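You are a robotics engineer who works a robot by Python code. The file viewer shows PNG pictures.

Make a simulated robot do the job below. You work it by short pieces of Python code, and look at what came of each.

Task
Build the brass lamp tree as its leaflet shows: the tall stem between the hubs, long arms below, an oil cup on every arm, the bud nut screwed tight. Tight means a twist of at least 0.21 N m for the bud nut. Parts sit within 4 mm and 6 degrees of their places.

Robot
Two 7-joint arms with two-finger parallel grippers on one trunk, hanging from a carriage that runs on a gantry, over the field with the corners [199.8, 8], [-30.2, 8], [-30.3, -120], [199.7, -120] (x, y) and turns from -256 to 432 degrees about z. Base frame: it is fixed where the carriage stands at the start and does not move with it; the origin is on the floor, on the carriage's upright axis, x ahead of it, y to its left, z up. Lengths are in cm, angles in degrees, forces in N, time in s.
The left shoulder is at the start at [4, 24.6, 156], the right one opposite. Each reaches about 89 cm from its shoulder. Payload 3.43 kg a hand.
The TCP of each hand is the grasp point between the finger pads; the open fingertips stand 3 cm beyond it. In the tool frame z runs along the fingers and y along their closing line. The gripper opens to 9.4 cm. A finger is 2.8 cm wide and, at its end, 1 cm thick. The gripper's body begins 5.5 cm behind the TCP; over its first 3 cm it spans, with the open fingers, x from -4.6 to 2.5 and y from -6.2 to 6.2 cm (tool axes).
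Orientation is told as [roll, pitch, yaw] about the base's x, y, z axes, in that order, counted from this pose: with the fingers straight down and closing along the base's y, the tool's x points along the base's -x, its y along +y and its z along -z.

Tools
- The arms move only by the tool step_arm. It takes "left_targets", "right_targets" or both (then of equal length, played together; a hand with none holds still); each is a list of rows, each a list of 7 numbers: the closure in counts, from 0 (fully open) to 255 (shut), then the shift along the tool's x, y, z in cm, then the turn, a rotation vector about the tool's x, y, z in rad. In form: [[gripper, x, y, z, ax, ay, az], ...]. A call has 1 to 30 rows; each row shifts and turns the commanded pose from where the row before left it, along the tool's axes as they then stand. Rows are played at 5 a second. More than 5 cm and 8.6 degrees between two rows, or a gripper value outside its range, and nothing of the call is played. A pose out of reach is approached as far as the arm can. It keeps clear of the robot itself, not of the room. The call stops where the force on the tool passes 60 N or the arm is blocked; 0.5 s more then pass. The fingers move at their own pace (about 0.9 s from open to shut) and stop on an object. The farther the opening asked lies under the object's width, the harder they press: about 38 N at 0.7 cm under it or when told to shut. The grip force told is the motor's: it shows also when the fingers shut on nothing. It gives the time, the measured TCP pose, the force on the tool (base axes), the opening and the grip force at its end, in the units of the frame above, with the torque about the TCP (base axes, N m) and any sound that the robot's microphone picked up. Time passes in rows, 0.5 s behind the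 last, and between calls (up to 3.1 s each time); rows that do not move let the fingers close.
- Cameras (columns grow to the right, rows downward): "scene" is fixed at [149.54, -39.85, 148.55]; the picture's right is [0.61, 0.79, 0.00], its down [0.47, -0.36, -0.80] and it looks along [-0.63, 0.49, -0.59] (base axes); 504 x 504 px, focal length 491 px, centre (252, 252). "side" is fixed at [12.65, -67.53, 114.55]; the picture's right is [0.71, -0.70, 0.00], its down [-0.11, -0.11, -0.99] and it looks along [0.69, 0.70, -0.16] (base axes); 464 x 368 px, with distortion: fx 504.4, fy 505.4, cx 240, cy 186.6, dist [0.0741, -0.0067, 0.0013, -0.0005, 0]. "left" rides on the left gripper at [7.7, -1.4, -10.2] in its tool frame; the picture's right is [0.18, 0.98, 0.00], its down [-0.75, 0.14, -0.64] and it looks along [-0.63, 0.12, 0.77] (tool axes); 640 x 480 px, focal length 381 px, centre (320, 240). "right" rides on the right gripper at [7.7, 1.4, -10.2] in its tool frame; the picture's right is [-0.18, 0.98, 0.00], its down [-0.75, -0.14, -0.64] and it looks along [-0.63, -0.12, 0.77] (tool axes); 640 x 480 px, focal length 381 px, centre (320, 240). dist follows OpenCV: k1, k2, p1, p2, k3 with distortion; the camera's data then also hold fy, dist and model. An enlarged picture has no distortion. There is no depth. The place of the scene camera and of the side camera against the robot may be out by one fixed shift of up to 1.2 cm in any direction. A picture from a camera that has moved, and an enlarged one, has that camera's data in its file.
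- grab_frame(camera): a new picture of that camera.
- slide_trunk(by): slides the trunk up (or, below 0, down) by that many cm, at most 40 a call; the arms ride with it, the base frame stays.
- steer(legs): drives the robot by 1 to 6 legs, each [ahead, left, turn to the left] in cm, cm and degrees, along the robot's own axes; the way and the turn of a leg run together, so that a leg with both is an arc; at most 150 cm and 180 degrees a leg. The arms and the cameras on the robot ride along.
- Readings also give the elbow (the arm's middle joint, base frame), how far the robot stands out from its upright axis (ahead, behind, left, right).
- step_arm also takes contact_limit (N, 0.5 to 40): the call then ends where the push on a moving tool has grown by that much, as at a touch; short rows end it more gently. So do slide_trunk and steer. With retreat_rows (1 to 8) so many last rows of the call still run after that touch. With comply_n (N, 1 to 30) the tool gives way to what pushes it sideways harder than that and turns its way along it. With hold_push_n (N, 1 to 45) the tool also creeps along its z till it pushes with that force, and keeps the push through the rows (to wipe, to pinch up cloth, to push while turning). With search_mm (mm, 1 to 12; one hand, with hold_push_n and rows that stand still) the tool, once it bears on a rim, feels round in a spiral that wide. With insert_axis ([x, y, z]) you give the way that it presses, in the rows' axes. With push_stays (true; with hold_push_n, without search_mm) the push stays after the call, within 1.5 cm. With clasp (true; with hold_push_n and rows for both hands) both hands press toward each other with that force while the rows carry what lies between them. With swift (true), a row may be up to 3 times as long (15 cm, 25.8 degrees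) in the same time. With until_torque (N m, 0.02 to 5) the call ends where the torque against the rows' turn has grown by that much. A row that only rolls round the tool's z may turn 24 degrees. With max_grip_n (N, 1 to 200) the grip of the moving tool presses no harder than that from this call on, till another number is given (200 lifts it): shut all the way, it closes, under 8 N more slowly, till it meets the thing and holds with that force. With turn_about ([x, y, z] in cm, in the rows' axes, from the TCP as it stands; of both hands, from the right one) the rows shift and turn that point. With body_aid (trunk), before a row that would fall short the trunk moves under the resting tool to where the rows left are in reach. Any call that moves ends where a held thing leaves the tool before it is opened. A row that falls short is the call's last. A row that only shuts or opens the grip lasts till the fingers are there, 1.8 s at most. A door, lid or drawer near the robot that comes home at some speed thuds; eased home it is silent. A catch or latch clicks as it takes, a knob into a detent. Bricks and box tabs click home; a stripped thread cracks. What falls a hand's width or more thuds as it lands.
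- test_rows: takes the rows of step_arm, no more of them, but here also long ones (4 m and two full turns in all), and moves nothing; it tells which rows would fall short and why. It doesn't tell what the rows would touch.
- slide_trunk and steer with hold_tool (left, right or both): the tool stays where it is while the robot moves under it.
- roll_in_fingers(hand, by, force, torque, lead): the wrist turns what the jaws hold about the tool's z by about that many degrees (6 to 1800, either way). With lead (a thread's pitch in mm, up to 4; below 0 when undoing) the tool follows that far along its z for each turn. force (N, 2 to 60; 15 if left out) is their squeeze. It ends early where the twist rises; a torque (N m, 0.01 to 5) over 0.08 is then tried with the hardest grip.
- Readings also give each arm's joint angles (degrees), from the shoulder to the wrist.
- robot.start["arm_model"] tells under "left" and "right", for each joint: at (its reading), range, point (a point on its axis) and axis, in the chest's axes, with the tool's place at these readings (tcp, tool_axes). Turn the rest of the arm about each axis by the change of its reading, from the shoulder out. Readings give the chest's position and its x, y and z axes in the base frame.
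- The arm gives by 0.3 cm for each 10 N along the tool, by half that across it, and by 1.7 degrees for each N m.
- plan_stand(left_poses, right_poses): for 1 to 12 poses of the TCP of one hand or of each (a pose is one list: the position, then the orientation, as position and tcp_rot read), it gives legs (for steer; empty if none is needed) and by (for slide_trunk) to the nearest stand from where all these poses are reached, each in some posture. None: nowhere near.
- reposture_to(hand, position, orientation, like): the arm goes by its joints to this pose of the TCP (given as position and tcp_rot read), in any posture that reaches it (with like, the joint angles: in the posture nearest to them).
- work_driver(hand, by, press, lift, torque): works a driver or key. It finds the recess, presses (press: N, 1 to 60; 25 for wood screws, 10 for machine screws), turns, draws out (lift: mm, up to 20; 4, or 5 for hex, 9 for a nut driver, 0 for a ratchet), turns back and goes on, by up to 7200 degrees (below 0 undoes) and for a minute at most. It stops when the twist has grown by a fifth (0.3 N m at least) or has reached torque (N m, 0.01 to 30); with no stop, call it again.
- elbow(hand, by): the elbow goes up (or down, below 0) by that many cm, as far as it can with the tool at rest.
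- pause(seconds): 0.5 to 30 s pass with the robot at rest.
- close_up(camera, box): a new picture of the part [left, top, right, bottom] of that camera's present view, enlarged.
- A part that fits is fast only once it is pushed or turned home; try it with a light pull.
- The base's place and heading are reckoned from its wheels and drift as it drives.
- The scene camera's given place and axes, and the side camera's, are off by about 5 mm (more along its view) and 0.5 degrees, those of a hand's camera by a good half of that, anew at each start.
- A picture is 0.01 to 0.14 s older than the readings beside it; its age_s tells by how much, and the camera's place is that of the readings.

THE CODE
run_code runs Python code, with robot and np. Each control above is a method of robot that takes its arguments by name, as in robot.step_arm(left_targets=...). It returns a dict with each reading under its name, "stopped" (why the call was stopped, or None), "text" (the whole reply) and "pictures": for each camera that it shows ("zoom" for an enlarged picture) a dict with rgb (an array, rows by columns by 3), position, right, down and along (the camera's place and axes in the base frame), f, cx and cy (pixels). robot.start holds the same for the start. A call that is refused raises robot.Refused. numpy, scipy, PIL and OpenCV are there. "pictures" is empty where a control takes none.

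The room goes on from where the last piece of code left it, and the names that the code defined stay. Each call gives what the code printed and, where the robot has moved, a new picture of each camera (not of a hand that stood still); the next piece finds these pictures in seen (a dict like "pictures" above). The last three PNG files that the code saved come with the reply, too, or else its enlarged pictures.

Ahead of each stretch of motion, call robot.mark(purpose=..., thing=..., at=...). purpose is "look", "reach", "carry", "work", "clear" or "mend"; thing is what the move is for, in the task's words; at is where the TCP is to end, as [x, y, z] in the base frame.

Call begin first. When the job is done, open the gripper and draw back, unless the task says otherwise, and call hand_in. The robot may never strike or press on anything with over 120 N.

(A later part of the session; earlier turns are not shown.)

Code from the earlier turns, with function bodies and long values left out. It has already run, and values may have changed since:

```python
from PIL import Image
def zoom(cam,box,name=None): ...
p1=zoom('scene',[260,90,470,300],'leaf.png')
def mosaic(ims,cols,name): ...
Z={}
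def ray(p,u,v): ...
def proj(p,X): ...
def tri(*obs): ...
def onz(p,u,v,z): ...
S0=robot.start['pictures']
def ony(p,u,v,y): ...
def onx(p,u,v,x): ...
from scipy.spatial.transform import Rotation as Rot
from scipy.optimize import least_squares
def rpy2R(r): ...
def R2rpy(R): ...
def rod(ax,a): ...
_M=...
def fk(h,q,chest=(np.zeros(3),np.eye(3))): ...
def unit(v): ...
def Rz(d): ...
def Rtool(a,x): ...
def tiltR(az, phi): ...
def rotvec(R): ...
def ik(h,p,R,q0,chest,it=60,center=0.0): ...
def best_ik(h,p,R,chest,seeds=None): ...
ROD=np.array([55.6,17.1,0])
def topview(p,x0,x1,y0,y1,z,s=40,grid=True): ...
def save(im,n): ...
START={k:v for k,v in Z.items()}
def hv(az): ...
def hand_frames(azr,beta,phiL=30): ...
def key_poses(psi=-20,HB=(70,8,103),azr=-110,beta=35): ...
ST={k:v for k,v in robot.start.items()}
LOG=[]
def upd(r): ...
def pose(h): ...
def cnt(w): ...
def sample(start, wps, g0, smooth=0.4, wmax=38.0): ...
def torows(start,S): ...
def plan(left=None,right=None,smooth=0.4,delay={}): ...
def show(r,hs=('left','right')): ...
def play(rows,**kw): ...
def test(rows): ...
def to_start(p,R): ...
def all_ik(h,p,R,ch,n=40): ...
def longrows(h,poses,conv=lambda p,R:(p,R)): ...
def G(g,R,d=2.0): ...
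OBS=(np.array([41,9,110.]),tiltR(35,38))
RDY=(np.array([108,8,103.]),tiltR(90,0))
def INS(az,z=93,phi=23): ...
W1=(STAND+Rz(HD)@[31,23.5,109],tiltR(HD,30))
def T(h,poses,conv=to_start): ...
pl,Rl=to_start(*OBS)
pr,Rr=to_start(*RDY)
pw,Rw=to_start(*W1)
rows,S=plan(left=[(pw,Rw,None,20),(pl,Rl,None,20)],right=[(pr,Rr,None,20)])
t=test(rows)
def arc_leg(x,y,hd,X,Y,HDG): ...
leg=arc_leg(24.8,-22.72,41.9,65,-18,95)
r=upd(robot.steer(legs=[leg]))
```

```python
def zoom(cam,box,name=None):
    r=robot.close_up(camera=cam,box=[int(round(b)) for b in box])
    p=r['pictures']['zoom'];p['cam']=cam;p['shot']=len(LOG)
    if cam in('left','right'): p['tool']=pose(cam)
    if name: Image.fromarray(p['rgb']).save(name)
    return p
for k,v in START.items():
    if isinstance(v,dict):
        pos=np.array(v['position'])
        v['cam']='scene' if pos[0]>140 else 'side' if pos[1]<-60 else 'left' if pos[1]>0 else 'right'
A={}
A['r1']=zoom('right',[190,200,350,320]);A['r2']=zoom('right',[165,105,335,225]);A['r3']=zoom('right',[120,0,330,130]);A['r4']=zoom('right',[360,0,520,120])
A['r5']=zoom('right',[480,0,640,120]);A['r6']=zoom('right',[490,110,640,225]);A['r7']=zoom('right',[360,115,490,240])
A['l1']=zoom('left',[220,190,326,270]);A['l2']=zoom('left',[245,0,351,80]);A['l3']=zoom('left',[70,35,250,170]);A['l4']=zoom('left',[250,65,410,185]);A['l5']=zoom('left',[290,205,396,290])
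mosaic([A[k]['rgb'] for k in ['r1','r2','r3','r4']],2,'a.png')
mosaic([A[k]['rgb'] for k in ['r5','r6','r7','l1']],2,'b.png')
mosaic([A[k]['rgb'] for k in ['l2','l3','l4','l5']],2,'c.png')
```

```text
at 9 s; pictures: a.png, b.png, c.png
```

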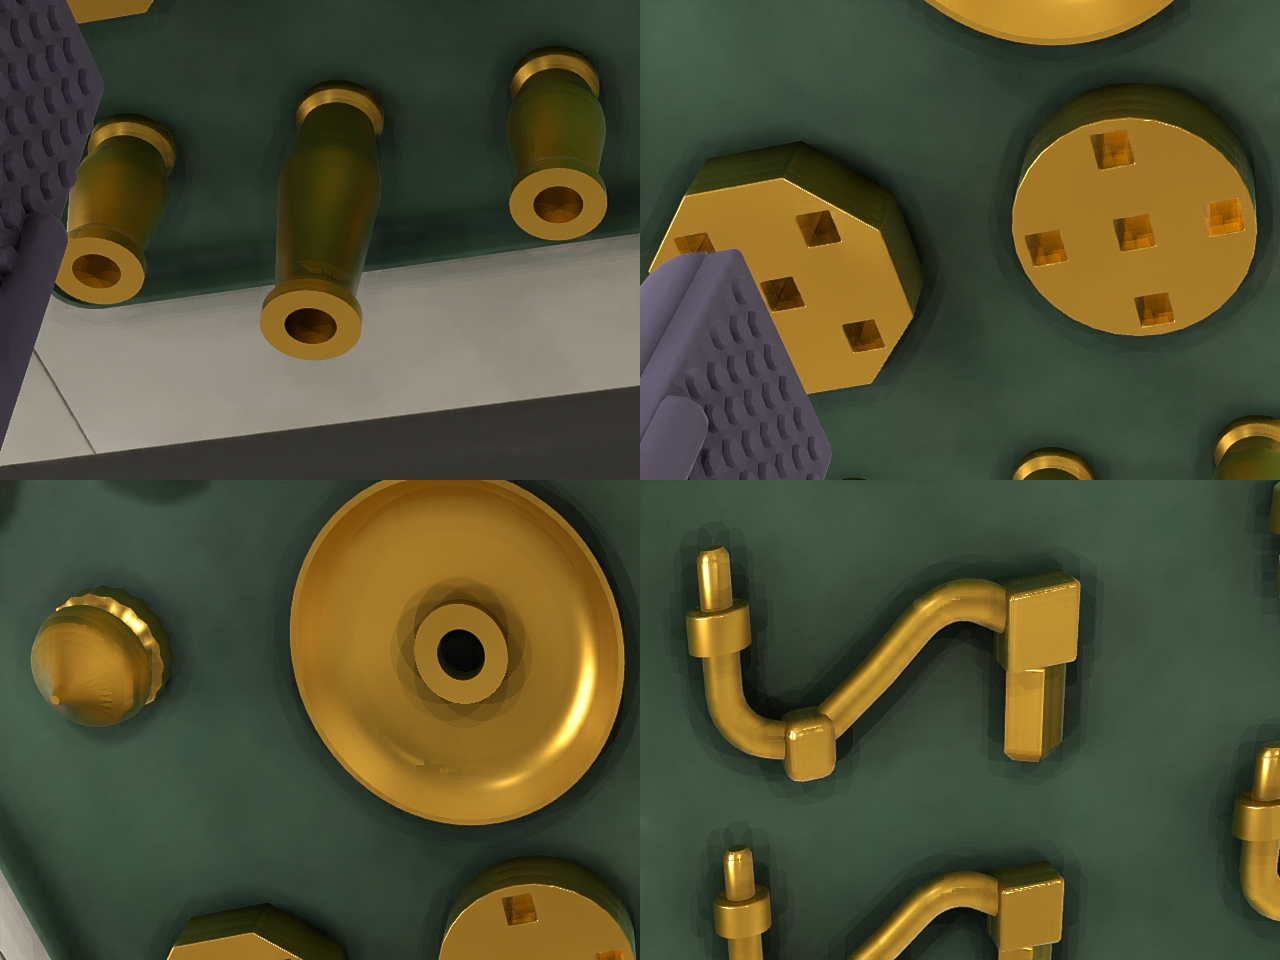

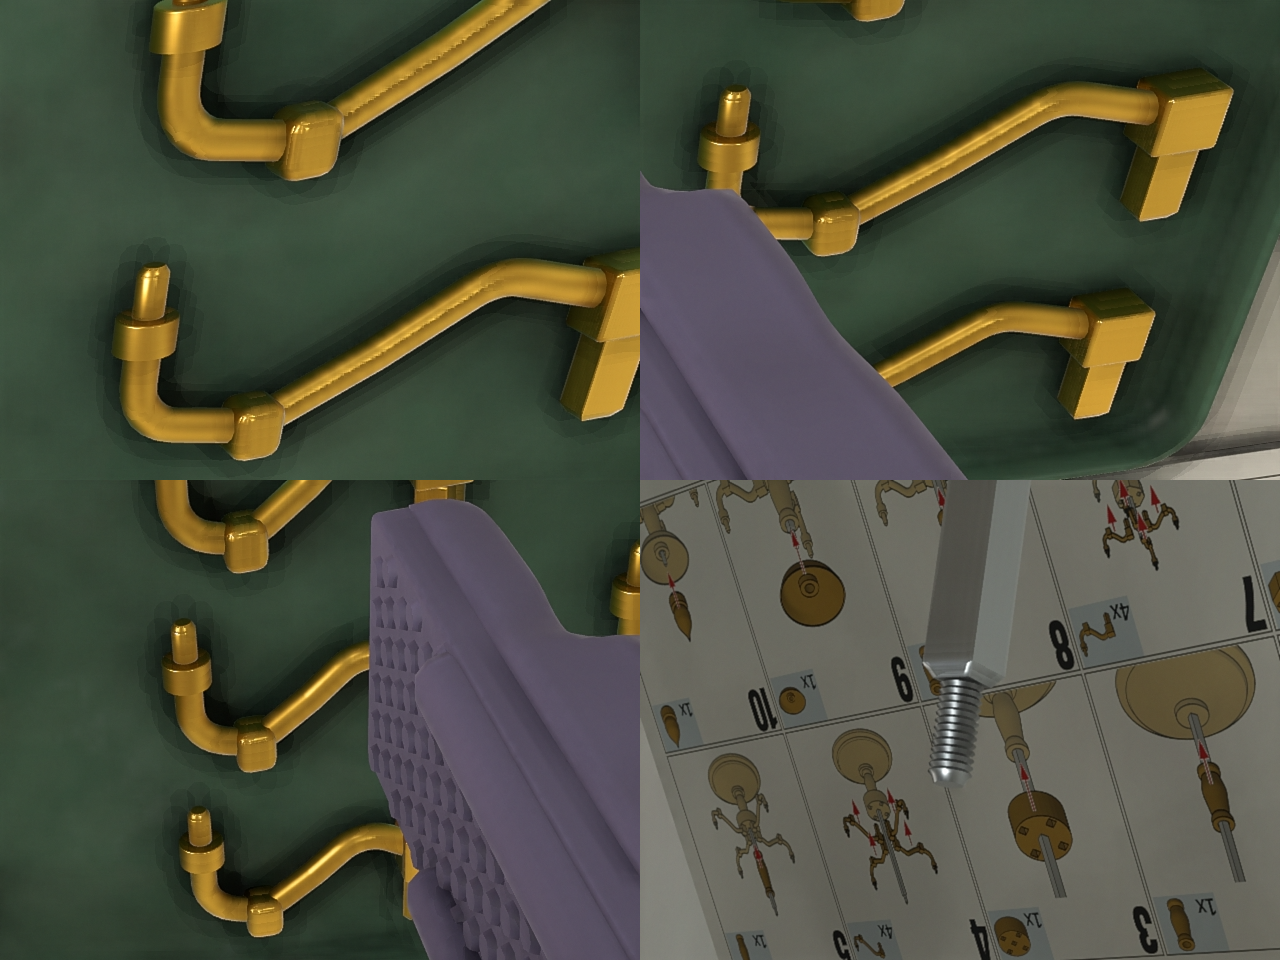

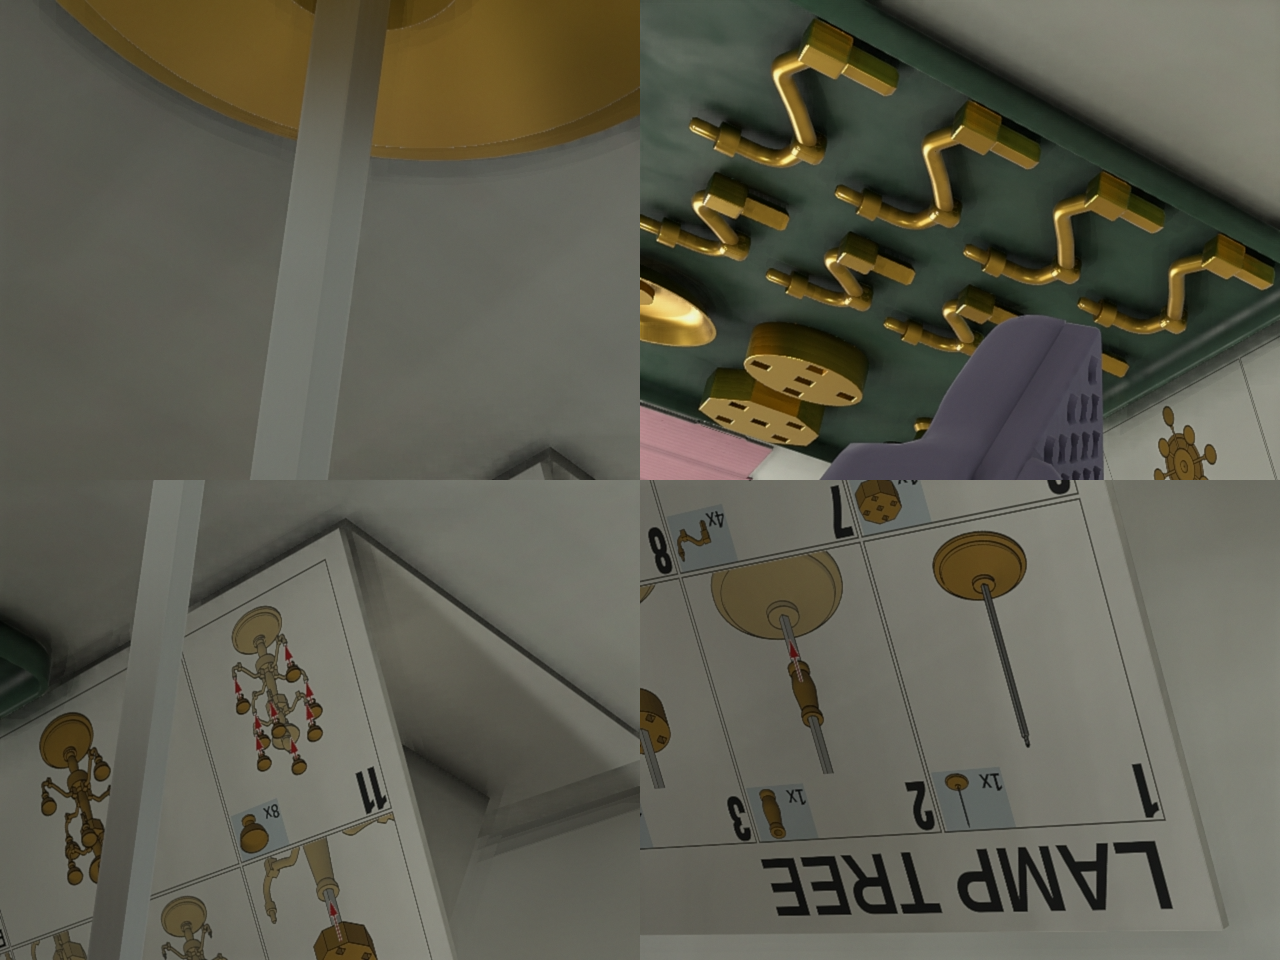

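```python
mosaic([START['right'+k]['rgb'] for k in 'CBEF'],2,'a.png')
mosaic([START['left'+k]['rgb'] for k in 'ADEF'],2,'b.png')
A['sR']=zoom('scene',[285,195,375,290]);A['dR']=zoom('side',[265,115,343,177]);A['dL']=zoom('side',[0,100,78,162]);A['sL']=zoom('scene',[85,30,169,114])
mosaic([A[k]['rgb'] for k in ['sR','dR','dL','sL']],2,'c.png')
```

```text
at 9 s; pictures: a.png, b.png, c.png
```

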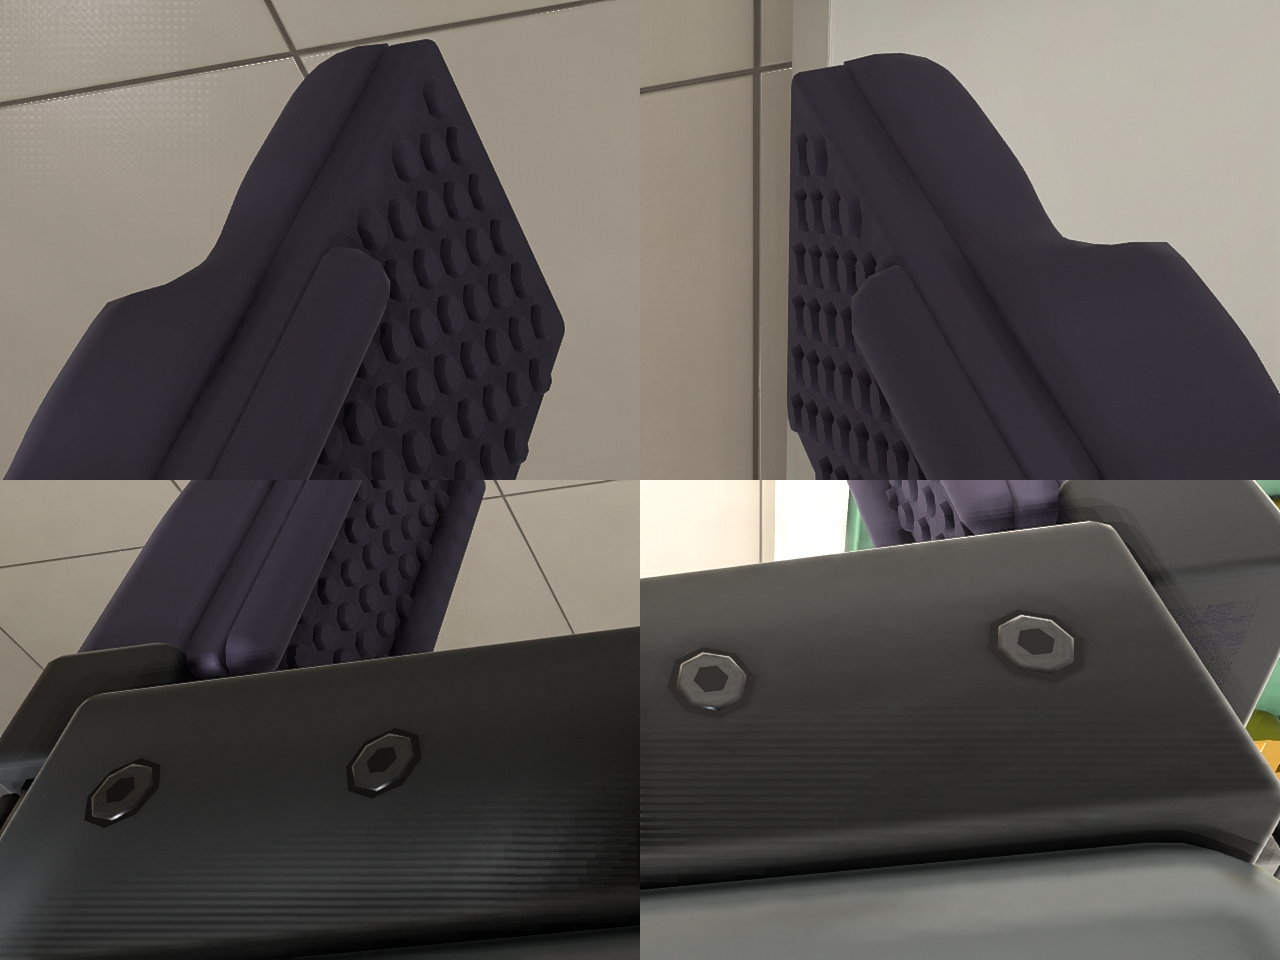

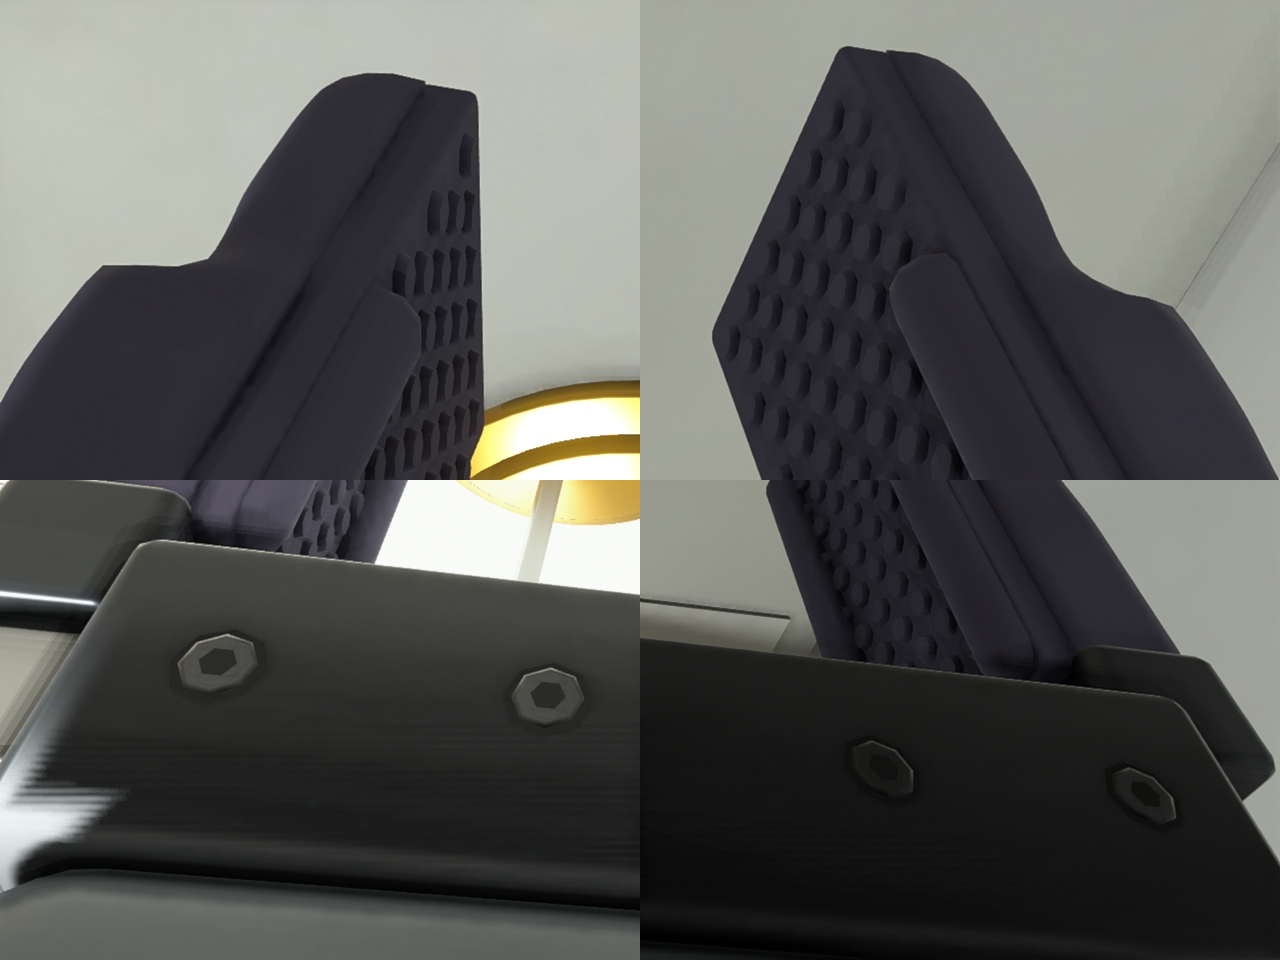

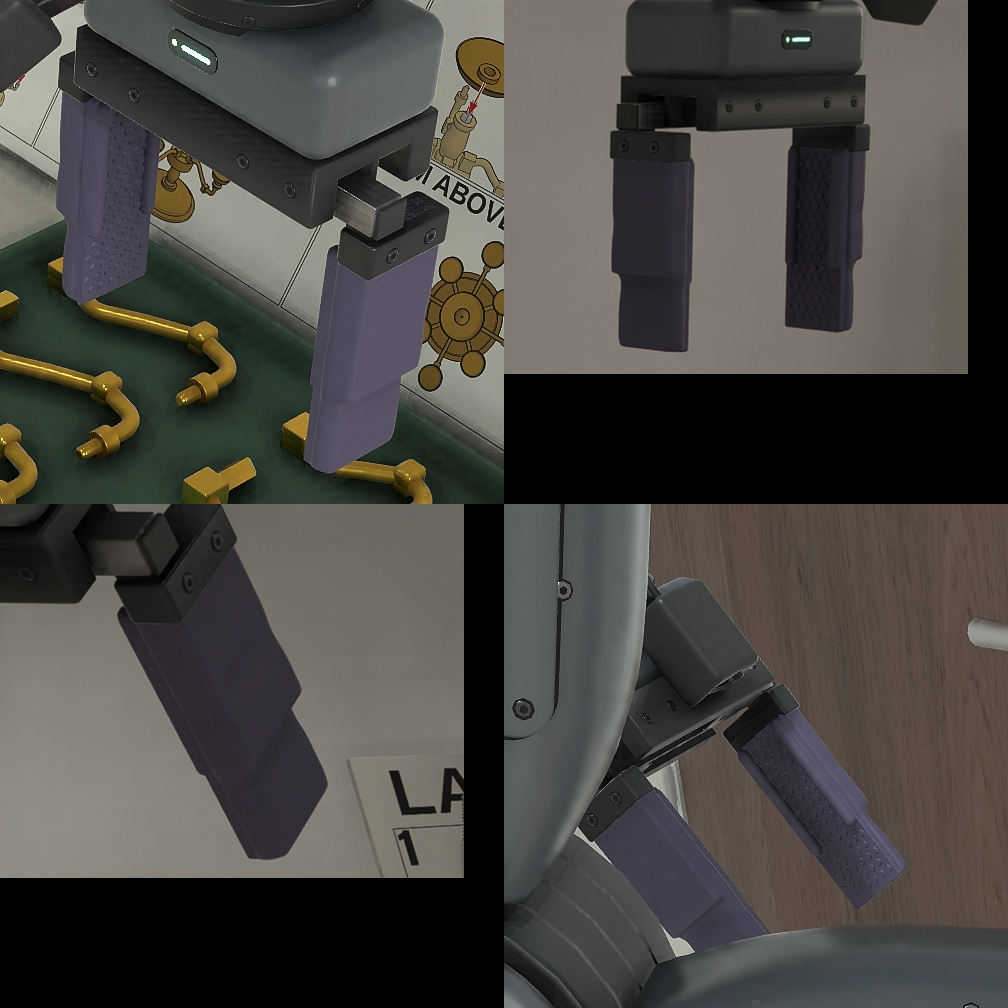

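```python
for k,v in Z.items():
    pos=np.array(v['position']);v['cam']='scene' if pos[0]>140 else 'side' if pos[1]<-60 else 'left' if pos[1]>0 else 'right'
p1['cam']='scene'
for h in ['left','right']:
    tp=(np.array(robot.start[h+'_position']),rpy2R(robot.start[h+'_tcp_rot']))
    for k in 'ABCDEF': START[h+k]['tool']=tp
def camR(p): return np.stack([p['right'],p['down'],p['along']],1)
# nominal mounts from the pictures
for h,ps in dict(left=[START['leftA'],A['l1']],right=[START['rightA'],A['r1']]).items():
    for p in ps:
        t,R=p['tool'];print(h,R.T@(p['position']-t),np.round((R.T@camR(p)).T.ravel()*100,2))
A['dF']=zoom('side',[75,225,153,287]);A['dT']=zoom('side',[170,125,248,187])
mosaic([A[k]['rgb'] for k in ['dF','dT']],2,'a.png')
```

```text
left [  7.77  -1.4  -10.22] [ 18.23  98.32  -0.37 -75.54  13.76 -64.06 -62.94  11.95  76.78]
left [ 7.82 -1.32 -9.98] [ 18.57  98.26  -0.19 -75.31  14.09 -64.26 -63.12  12.08  76.61]
right [  7.73   1.51 -10.22] [-18.45  98.28   0.11 -75.2  -14.05 -64.41 -63.28 -11.96  76.5 ]
right [  7.65   1.57 -10.16] [-18.44  98.28   0.06 -75.41 -14.11 -64.14 -63.02 -11.88  76.73]
at 9 s; pictures: a.png
```

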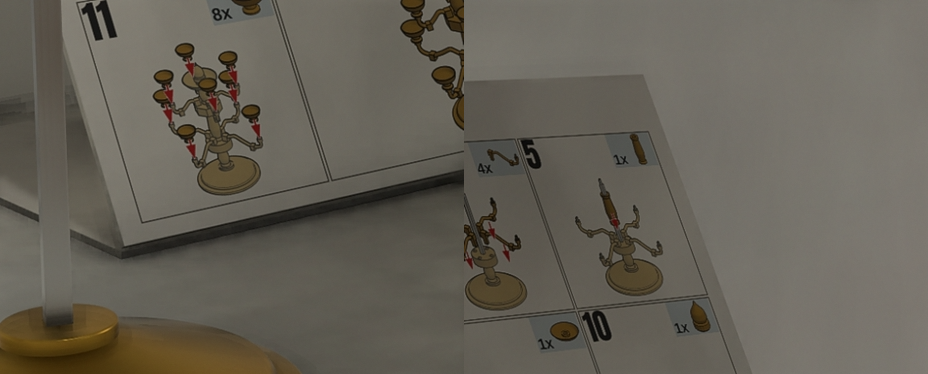

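```python
np.set_printoptions(precision=4)
for p in [START['lc'],START['le'],A['l1'],seen['left']]: print(p['position'],p['right'],p['down'],p['along'])
for p in [S0['right'],S0['left']]: print(p['position'],p['right'],p['down'],p['along'])
for h in ['left','right']:
    m=_M[h];t=m['tcp']+[0,0,156];R=m['T'];p=S0[h]
    print(h,'mount from model',R.T@(p['position']-t),(R.T@camR(p)).T.ravel())
    ch=(np.array(ST['chest position']),np.array(ST['chest axes']).T)
    pp,RR,_,_=fk(h,ST[h+'_joint angles'],ch);print(' fk',pp,R2rpy(RR),'read',ST[h+'_position'],ST[h+'_tcp_rot'])
    c=seen[h];Rm=R.T@camR(p);tm=R.T@(p['position']-t);Rt=camR(c)@Rm.T;print(' from cam',c['position']-Rt@tm,R2rpy(Rt))
np.set_printoptions(precision=2)
```

```text
[ 21.35  31.65 113.42] [ 0.7778  0.6183 -0.1126] [ 0.225  -0.1066  0.9685] [ 0.5869 -0.7786 -0.222 ]
[ 19.7   15.11 113.39] [ 0.1654  0.9796 -0.1136] [0.2373 0.0722 0.9687] [ 0.9572 -0.1872 -0.2205]
[ 31.75   0.49 113.35] [-0.6802  0.7245 -0.1115] [0.0898 0.2331 0.9683] [ 0.7275  0.6486 -0.2236]
[ 31.75   0.49 113.35] [-0.6802  0.7245 -0.1115] [0.0898 0.2331 0.9683] [ 0.7275  0.6486 -0.2236]
[ 51.68 -17.39 115.9 ] [ 0.1845  0.9828 -0.0014] [ 0.7531 -0.1405  0.6428] [ 0.6315 -0.1196 -0.7661]
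[ 23.64  22.15 119.25] [-0.1823  0.9832  0.0017] [0.7543 0.1387 0.6417] [ 0.6307  0.1182 -0.7669]
left mount from model [  7.7109  -1.3908 -10.1792] [ 0.1824  0.9832 -0.0017 -0.7542  0.1388 -0.6418 -0.6308  0.1183  0.7668]
 fk [ 41.0614   8.714  110.1399] [ -0.0144 -37.6626  34.788 ] read [41.11, 8.55, 110.19] [0.0, -37.5, 34.6]
 from cam [ 41.0779   8.6513 109.9791] [ -0.1161 -37.5585  34.8392]
right mount from model [  7.7598   1.5487 -10.2503] [-0.1846  0.9828  0.0012 -0.7531 -0.1407 -0.6428 -0.6315 -0.1195  0.7661]
 fk [108.1759   7.2755 102.9344] [-0.1176  0.0803 89.5805] read [108.27, 7.26, 102.88] [0.0, 0.0, 89.6]
 from cam [108.2427   7.3518 102.7745] [ 0.0501  0.0937 89.6078]
at 9 s; pictures: none, as the robot has not moved
```

```python
MREC={'left':[],'right':[]}
def addrec(h,p,tool):
    t,R=tool;MREC[h].append((R.T@(p['position']-t),R.T@camR(p)))
for h in ['left','right']:
    addrec(h,S0[h],START[h+'A']['tool']);addrec(h,S0[h],(_M[h]['tcp']+[0,0,156],_M[h]['T']));addrec(h,seen[h],pose(h))
addrec('left',START['lc'],START['lpose2']);addrec('left',START['le'],START['le']['tool'])
def nommount(h):
    return np.mean([m[0] for m in MREC[h]],0),Rot.from_matrix([m[1] for m in MREC[h]]).mean().as_matrix()
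def toolest(p):
    h=p['cam'];tm,Rm=nommount(h);Rt=Rot.from_matrix(camR(p)@Rm.T).as_matrix();t,R=p['tool']
    Ra=Rot.from_matrix([Rt,R]).mean().as_matrix()
    return 0.5*(t+p['position']-Ra@tm),Ra
def ex(v): return Rot.from_rotvec(np.radians(v)).as_matrix()
class Prob:
    def __init__(s): s.v={};s.pr={};s.res=[]
    def add(s,n,val,sig=None,mean=None):
        s.v[n]=np.array(val,float).ravel()
        if sig is not None: s.pr[n]=(np.array(val if mean is None else mean,float).ravel(),np.broadcast_to(np.array(sig,float),s.v[n].shape))
    def solve(s,loss='soft_l1'):
        ks=list(s.v);ix=np.cumsum([0]+[len(s.v[k]) for k in ks])
        def un(x): return {k:x[ix[i]:ix[i+1]] for i,k in enumerate(ks)}
        def f(x):
            V=un(x);r=np.concatenate([np.ravel(g(V)) for _,g in s.res])
            if loss: r=np.sign(r)*np.sqrt(2*4*(np.sqrt(1+r*r/4)-1))
            return np.concatenate([r]+[(V[k]-m)/sg for k,(m,sg) in s.pr.items()])
        o=least_squares(f,np.concatenate([s.v[k] for k in ks]),method='lm',x_scale=1.0,diff_step=None)
        s.v=un(o.x);s.cov=np.linalg.pinv(o.jac.T@o.jac);s.sd=un(np.sqrt(np.diag(s.cov)));s.cost=o.cost;return s.v
def pj(t,R,p,X):
    d=(np.asarray(X,float)-t)@R
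    return np.stack([p['cx']+p['f']*d[...,0]/d[...,2],p['cy']+p['f']*d[...,1]/d[...,2]],-1)
FIX0={c:(np.array(S0[c]['position'],float),Rot.from_matrix(camR(S0[c])).as_matrix()) for c in ['scene','side']}
MNT0={h:nommount(h) for h in ['left','right']}
def fixcam(V,c): t,R=FIX0[c];return t+V[c][:3],R@ex(V[c][3:])
def mount(V,h): t,R=MNT0[h];return t+V[h][:3],R@ex(V[h][3:])
TOOL={}
def toolp(V,key): t,R=TOOL[key];return t+V[key][:3],ex(V[key][3:])@R
def campose(V,p):
    c=p['cam']
    if c in FIX0: return fixcam(V,c)
    t,R=toolp(V,p['key']);tm,Rm=mount(V,c);return t+R@tm,R@Rm
B=Prob()
for c in FIX0: B.add(c,np.zeros(6),[1,1,1,.5,.5,.5])
for h in MNT0: B.add(h,np.zeros(6),[.25,.25,.25,.3,.3,.3])
def addshot(B,key,p):
    TOOL[key]=toolest(p);B.add(key,np.zeros(6),[.05,.05,.05,.08,.08,.08])
addshot(B,'R0',A['r1']);addshot(B,'L0',A['l1'])
for k,p in A.items():
    if p['cam']=='right': p['key']='R0'
    if p['cam']=='left': p['key']='L0'
B.add('bs',[2.0,2.4,4.3,-6.3],2);B.add('fs',[0.7,6.2,-4.9],2);B.add('tc',[1.15,4.77,2.95],[.2,.05,.05])
def TL(V,n):
    k,sx,sy=n
    if k=='b1': return np.array([sx*V['bs'][0],sy*V['bs'][1],V['bs'][3]])
    if k=='b2': return np.array([sx*V['bs'][0],sy*V['bs'][2],V['bs'][3]])
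    return V[k]*[sx,sy,1]
def own(h,p,n,u,v,s=1.5): B.res.append((f'own {h} {n}',lambda V:(pj(*mount(V,h),p,TL(V,n))-[u,v])/s))
for h,k,n,u,v in [('right','E',('b2',1,-1),120,313),('right','E',('b1',1,-1),381,282),('right','F',('b1',1,1),71,199),('right','F',('b2',1,1),396,161),
  ('left','E',('b2',1,-1),217,181),('left','E',('b1',1,-1),547,215),('left','F',('b1',1,1),244,290),('left','F',('b2',1,1),505,314)]: own(h,START[h+k],n,u,v)
for h,k,n,u,v in [('right','C',('tc',1,-1),433,41),('right','C',('tc',-1,-1),565,325),('right','B',('tc',1,1),153,73),('right','B',('tc',-1,1),149,424),
  ('left','A',('tc',1,-1),476,93),('left','A',('tc',-1,-1),484,441),('left','D',('tc',1,1),203,48),('left','D',('tc',-1,1),72,335)]: own(h,START[h+k],n,u,v,4)
def seetool(p,key,n,u,v,s=1.0):
    def g(V):
        t,R=toolp(V,key);return (pj(*campose(V,p),p,t+R@TL(V,n))-[u,v])/s
    B.res.append((f'tool {p["cam"]} {key} {n}',g))
for n,u,v in [(('b2',1,1),91,69),(('b1',1,1),134,95),(('b1',1,-1),242,161),(('b2',1,-1),290,189),(('fs',1,-1),392,257),(('fs',-1,-1),431,236)]: seetool(A['sR'],'R0',n,u,v)
for n,u,v in [(('b2',1,1),224,107),(('b1',1,1),255,105),(('b1',1,-1),323,102),(('b2',1,-1),350,101),(('fs',-1,1),120,146),(('fs',1,1),150,148)]: seetool(A['dR'],'R0',n,u,v)
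for n,u,v in [(('fs',1,-1),188,77),(('fs',-1,-1),216,37),(('b2',1,-1),27,70)]: seetool(A['dL'],'L0',n,u,v)
for n,u,v in [(('fs',1,-1),89,315),(('fs',-1,-1),112,293),(('b2',-1,-1),144,214),(('b1',-1,-1),168,200)]: seetool(A['sL'],'L0',n,u,v)
def lm(name,obs,s=1.2):
    B.add(name,tri(*obs)[0])
    for p,u,v in obs: B.res.append((f'{name} {p["cam"]}',lambda V,p=p,u=u,v=v:(pj(*campose(V,p),p,V[name])-[u,v])/s))
lm('stem1',[(A['r1'],558,204),(Z['d'],80,88),(Z['se'],107,144)])
lm('tall',[(A['r1'],311,325),(Z['d'],253,117),(Z['se'],197,62)])
lm('stem2',[(A['r1'],96,271),(Z['d'],401,299),(Z['se'],279,108)])
lm('hc',[(A['r2'],495,232),(Z['e'],135,148),(Z['se'],271,237),(A['l3'],166,382)])
lm('h-x',[(A['r2'],584,217),(Z['e'],83,109),(A['l3'],158,363)])
lm('h+x',[(A['r2'],407,247),(Z['e'],190,189),(A['l3'],170,399)])
lm('h-y',[(A['r2'],473,149),(Z['e'],87,182),(A['l3'],122,367)])
lm('h+y',[(A['r2'],515,309),(Z['e'],182,116),(A['l3'],204,397)])
lm('oc',[(A['r2'],142,294),(Z['e'],370,323),(Z['se'],400,205),(A['l3'],121,424)])
lm('o--',[(A['r2'],178,228),(Z['e'],293,317),(A['l3'],97,405)])
lm('o-+',[(A['r2'],224,335),(Z['e'],361,266),(A['l3'],150,424)])
lm('dish',[(A['r3'],461,172),(Z['f'],172,157),(Z['se'],431,302)])
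lm('bud',[(A['r3'],55,220),(Z['f'],372,286),(Z['sf'],266,95)],2)
lm('tip',[(A['l1'],310,295),(Z['i'],217,77),(Z['sb'],207,50)],2)
lm('pg3a',[(A['r6'],534,216),(Z['a'],353,89)],2);lm('pg3b',[(A['r6'],501,220),(Z['a'],367,98)],2)
lm('pg4a',[(A['r6'],470,414),(Z['a'],459,36)],2);lm('pg4b',[(A['r6'],435,418),(Z['a'],473,45)],2)
lm('sp2',[(A['r5'],155,268),(Z['a'],319,337),(A['l3'],199,190)],3);lm('sp3',[(A['r6'],97,91),(Z['a'],437,273),(A['l3'],327,251)],3)
lm('ftl',[(A['l5'],524,339),(Z['sb'],128,86),(p1,121,57)]);lm('fbl',[(A['l4'],326,80),(A['dF'],140,222),(p1,20,286)])
V=B.solve();print(B.cost)
for k in V: print(k,V[k],B.sd[k])
for n,g in B.res:
    r=g(V)
    if abs(r).max()>1.6: print(n,r)
```

```text
Traceback (most recent call last):
  File "code23", line 7, in <module>
    addrec('left',START['lc'],START['lpose2']);addrec('left',START['le'],START['le']['tool'])
                                                                         ~~~~~~~~~~~^^^^^^^^
KeyError: 'tool'
at 9 s; pictures: none, as the robot has not moved
```

```python
def nommount(h):
    return np.mean([m[0] for m in MREC[h]],0),Rot.from_matrix([m[1] for m in MREC[h]]).mean().as_matrix()
def toolest(p):
    h=p['cam'];tm,Rm=nommount(h);Rt=Rot.from_matrix(camR(p)@Rm.T).as_matrix();t,R=p['tool']
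    Ra=Rot.from_matrix([Rt,R]).mean().as_matrix()
    return 0.5*(t+p['position']-Ra@tm),Ra
def ex(v): return Rot.from_rotvec(np.radians(v)).as_matrix()
class Prob:
    def __init__(s): s.v={};s.pr={};s.res=[]
    def add(s,n,val,sig=None,mean=None):
        s.v[n]=np.array(val,float).ravel()
        if sig is not None: s.pr[n]=(np.array(val if mean is None else mean,float).ravel(),np.broadcast_to(np.array(sig,float),s.v[n].shape))
    def solve(s,loss=True,nit=15):
        ks=list(s.v);ix=np.cumsum([0]+[len(s.v[k]) for k in ks])
        def un(x): return {k:x[ix[i]:ix[i+1]] for i,k in enumerate(ks)}
        class Spy(dict):
            def __getitem__(d,k): d.used.add(k);return dict.__getitem__(d,k)
        x=np.concatenate([s.v[k] for k in ks]);N=len(x);pos={k:i for i,k in enumerate(ks)};deps=[]
        for _,g in s.res:
            d=Spy(un(x));d.used=set();g(d);deps.append(np.concatenate([np.arange(ix[pos[k]],ix[pos[k]+1]) for k in d.used]).astype(int))
        for it in range(nit):
            H=np.zeros((N,N));b=np.zeros(N);V=un(x);c=0
            for (_,g),dp in zip(s.res,deps):
                r=np.ravel(g(V)).copy();J=np.zeros((len(r),len(dp)))
                for j,i in enumerate(dp):
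                    x[i]+=1e-4;J[:,j]=(np.ravel(g(V))-r)/1e-4;x[i]-=1e-4
                w=1/(1+r*r/4) if loss and it>0 else np.ones(len(r))
                H[np.ix_(dp,dp)]+=J.T@(J*w[:,None]);b[dp]+=J.T@(w*r);c+=(w*r*r).sum()
            for k,(m,sg) in s.pr.items():
                i=np.arange(ix[pos[k]],ix[pos[k]+1]);H[i,i]+=1/sg**2;b[i]+=(x[i]-m)/sg**2;c+=(((x[i]-m)/sg)**2).sum()
            dx=-np.linalg.solve(H+1e-6*np.eye(N),b);x+=dx
            if abs(dx).max()<2e-3 and it>1: break
        s.v={k:v.copy() for k,v in un(x).items()};s.cov=np.linalg.inv(H+1e-6*np.eye(N));s.sd=un(np.sqrt(np.diag(s.cov)));s.cost=c;return s.v
def pj(t,R,p,X):
    d=(np.asarray(X,float)-t)@R
    return np.stack([p['cx']+p['f']*d[...,0]/d[...,2],p['cy']+p['f']*d[...,1]/d[...,2]],-1)
FIX0={c:(np.array(S0[c]['position'],float),Rot.from_matrix(camR(S0[c])).as_matrix()) for c in ['scene','side']}
MNT0={h:nommount(h) for h in ['left','right']}
def fixcam(V,c): t,R=FIX0[c];return t+V[c][:3],R@ex(V[c][3:])
def mount(V,h): t,R=MNT0[h];return t+V[h][:3],R@ex(V[h][3:])
TOOL={}
def toolp(V,key): t,R=TOOL[key];return t+V[key][:3],ex(V[key][3:])@R
def campose(V,p):
    c=p['cam']
    if c in FIX0: return fixcam(V,c)
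    t,R=toolp(V,p['key']);tm,Rm=mount(V,c);return t+R@tm,R@Rm
B=Prob()
for c in FIX0: B.add(c,np.zeros(6),[1,1,1,.5,.5,.5])
for h in MNT0: B.add(h,np.zeros(6),[.25,.25,.25,.3,.3,.3])
def addshot(B,key,p):
    TOOL[key]=toolest(p);B.add(key,np.zeros(6),[.05,.05,.05,.08,.08,.08])
addshot(B,'R0',A['r1']);addshot(B,'L0',A['l1'])
for k,p in A.items():
    if p['cam']=='right': p['key']='R0'
    if p['cam']=='left': p['key']='L0'
B.add('bs',[2.0,2.4,4.3,-6.3],2);B.add('fs',[0.7,6.2,-4.9],2);B.add('tc',[1.15,4.77,2.95],[.2,.05,.05])
def TL(V,n):
    k,sx,sy=n
    if k=='b1': return np.array([sx*V['bs'][0],sy*V['bs'][1],V['bs'][3]])
    if k=='b2': return np.array([sx*V['bs'][0],sy*V['bs'][2],V['bs'][3]])
    return V[k]*[sx,sy,1]
def own(h,p,n,u,v,s=1.5): B.res.append((f'own {h} {n}',lambda V:(pj(*mount(V,h),p,TL(V,n))-[u,v])/s))
for h,k,n,u,v in [('right','E',('b2',1,-1),120,313),('right','E',('b1',1,-1),381,282),('right','F',('b1',1,1),71,199),('right','F',('b2',1,1),396,161),
  ('left','E',('b2',1,-1),217,181),('left','E',('b1',1,-1),547,215),('left','F',('b1',1,1),244,290),('left','F',('b2',1,1),505,314)]: own(h,START[h+k],n,u,v)
for h,k,n,u,v in [('right','C',('tc',1,-1),433,41),('right','C',('tc',-1,-1),565,325),('right','B',('tc',1,1),153,73),('right','B',('tc',-1,1),149,424),
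  ('left','A',('tc',1,-1),476,93),('left','A',('tc',-1,-1),484,441),('left','D',('tc',1,1),203,48),('left','D',('tc',-1,1),72,335)]: own(h,START[h+k],n,u,v,4)
def seetool(p,key,n,u,v,s=1.0):
    def g(V):
        t,R=toolp(V,key);return (pj(*campose(V,p),p,t+R@TL(V,n))-[u,v])/s
    B.res.append((f'tool {p["cam"]} {key} {n}',g))
for n,u,v in [(('b2',1,1),91,69),(('b1',1,1),134,95),(('b1',1,-1),242,161),(('b2',1,-1),290,189),(('fs',1,-1),392,257),(('fs',-1,-1),431,236)]: seetool(A['sR'],'R0',n,u,v)
for n,u,v in [(('b2',1,1),224,107),(('b1',1,1),255,105),(('b1',1,-1),323,102),(('b2',1,-1),350,101),(('fs',-1,1),120,146),(('fs',1,1),150,148)]: seetool(A['dR'],'R0',n,u,v)
for n,u,v in [(('fs',1,-1),188,77),(('fs',-1,-1),216,37),(('b2',1,-1),27,70)]: seetool(A['dL'],'L0',n,u,v)
for n,u,v in [(('fs',1,-1),89,315),(('fs',-1,-1),112,293),(('b2',-1,-1),144,214),(('b1',-1,-1),168,200)]: seetool(A['sL'],'L0',n,u,v)
def lm(name,obs,s=1.2):
    if name not in B.v: B.add(name,tri(*obs)[0])
    for p,u,v in obs: B.res.append((f'{name} {p["cam"]}',lambda V,p=p,u=u,v=v:(pj(*campose(V,p),p,V[name])-[u,v])/s))
lm('stem1',[(A['r1'],558,204),(Z['d'],80,88),(Z['se'],107,144)])
lm('tall',[(A['r1'],311,325),(Z['d'],253,117),(Z['se'],197,62)])
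lm('stem2',[(A['r1'],96,271),(Z['d'],401,299),(Z['se'],279,108)])
lm('hc',[(A['r2'],495,232),(Z['e'],135,148),(Z['se'],271,237),(A['l3'],166,382)])
lm('h-x',[(A['r2'],584,217),(Z['e'],83,109),(A['l3'],158,363)])
lm('h+x',[(A['r2'],407,247),(Z['e'],190,189),(A['l3'],170,399)])
lm('h-y',[(A['r2'],473,149),(Z['e'],87,182),(A['l3'],122,367)])
lm('h+y',[(A['r2'],515,309),(Z['e'],182,116),(A['l3'],204,397)])
lm('oc',[(A['r2'],142,294),(Z['e'],370,323),(Z['se'],400,205),(A['l3'],121,424)])
lm('o--',[(A['r2'],178,228),(Z['e'],293,317),(A['l3'],97,405)])
lm('o-+',[(A['r2'],224,335),(Z['e'],361,266),(A['l3'],150,424)])
lm('dish',[(A['r3'],461,172),(Z['f'],172,157),(Z['se'],431,302)])
lm('bud',[(A['r3'],55,220),(Z['f'],372,286),(Z['sf'],266,95)],2)
lm('tip',[(A['l1'],310,295),(Z['i'],217,77),(Z['sb'],207,50)],2)
lm('pg3a',[(A['r6'],534,216),(Z['a'],353,89)],2);lm('pg3b',[(A['r6'],501,220),(Z['a'],367,98)],2)
lm('pg4a',[(A['r6'],470,414),(Z['a'],459,36)],2);lm('pg4b',[(A['r6'],435,418),(Z['a'],473,45)],2)
lm('sp2',[(A['r5'],155,268),(Z['a'],319,337),(A['l3'],199,190)],3);lm('sp3',[(A['r6'],97,91),(Z['a'],437,273),(A['l3'],327,251)],3)
lm('ftl',[(A['l5'],524,339),(Z['sb'],128,86),(p1,121,57)]);lm('fbl',[(A['l4'],326,80),(A['dF'],140,222),(p1,20,286)])
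def report(B,keys=None,thr=1.6):
    print('cost',B.cost)
    for k in keys or B.v: print(k,B.v[k],B.sd[k])
    for n,g in B.res:
        r=g(B.v)
        if np.size(r)<=3 and abs(r).max()>thr: print('  !',n,r)
V=B.solve();report(B)
```

```text
cost 72.26100660890553
scene [ 0.66 -0.66 -0.05 -0.15  0.22  0.37] [0.11 0.19 0.18 0.08 0.11 0.08]
side [ 0.65  0.21 -0.24  0.23  0.09 -0.47] [0.12 0.2  0.19 0.1  0.09 0.09]
left [-0.01 -0.26 -0.07 -0.05  0.28  0.39] [0.04 0.01 0.07 0.11 0.08 0.07]
right [ 0.11  0.03 -0.08 -0.29  0.11  0.19] [0.04 0.02 0.08 0.12 0.08 0.07]
R0 [-0.01 -0.02 -0.02  0.01 -0.04  0.03] [0.05 0.05 0.05 0.07 0.06 0.07]
L0 [ 0.    0.02  0.02  0.   -0.01  0.03] [0.05 0.05 0.05 0.07 0.07 0.07]
bs [ 2.42  2.16  3.94 -6.38] [0.03 0.01 0.02 0.07]
fs [ 0.75  6.33 -4.82] [0.01 0.03 0.06]
tc [1.39 4.77 2.97] [0.01 0.02 0.05]
stem1 [110.46  24.26  85.18] [0.07 0.09 0.1 ]
tall [116.45  24.25  88.19] [0.08 0.09 0.1 ]
stem2 [122.45  24.24  85.19] [0.09 0.09 0.11]
hc [111.92  15.77  82.18] [0.07 0.08 0.1 ]
h-x [109.74  15.79  82.15] [0.07 0.09 0.12]
h+x [114.12  15.76  82.18] [0.07 0.09 0.11]
h-y [111.93  13.58  82.15] [0.07 0.08 0.11]
h+y [111.92  17.91  82.25] [0.07 0.09 0.11]
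oc [120.93  15.74  82.19] [0.08 0.08 0.1 ]
o-- [119.38  14.17  82.18] [0.08 0.08 0.11]
o-+ [119.36  17.28  82.19] [0.08 0.09 0.11]
dish [111.9    6.92  81.05] [0.07 0.08 0.09]
bud [120.7    5.16  85.02] [0.08 0.08 0.1 ]
tip [ 56.39  17.1  107.09] [0.08 0.07 0.07]
pg3a [82.62 22.11 80.91] [0.38 0.36 0.47]
pg3b [83.29 22.13 80.86] [0.36 0.35 0.45]
pg4a [82.61 27.65 81.  ] [0.44 0.5  0.54]
pg4b [83.51 27.53 81.11] [0.4  0.46 0.5 ]
sp2 [92.66 11.56 80.81] [0.09 0.1  0.13]
sp3 [92.69 17.14 80.85] [0.09 0.11 0.14]
ftl [ 66.69  43.64 103.69] [0.1  0.12 0.1 ]
fbl [66.64 30.59 81.05] [0.08 0.11 0.1 ]
  ! own right ('tc', -1, -1) [0.24 2.34]
  ! own right ('tc', -1, 1) [-0.24 -2.02]
  ! own left ('tc', -1, 1) [-0.29  1.66]
  ! tool side L0 ('b2', 1, -1) [-0.88 -2.1 ]
  ! h-x left [15.9   5.65]
  ! h+x left [-14.24  -5.69]
  ! h-y left [-0.34 -1.66]
  ! o-+ left [4.19 1.69]
at 9 s; pictures: none, as the robot has not moved
```

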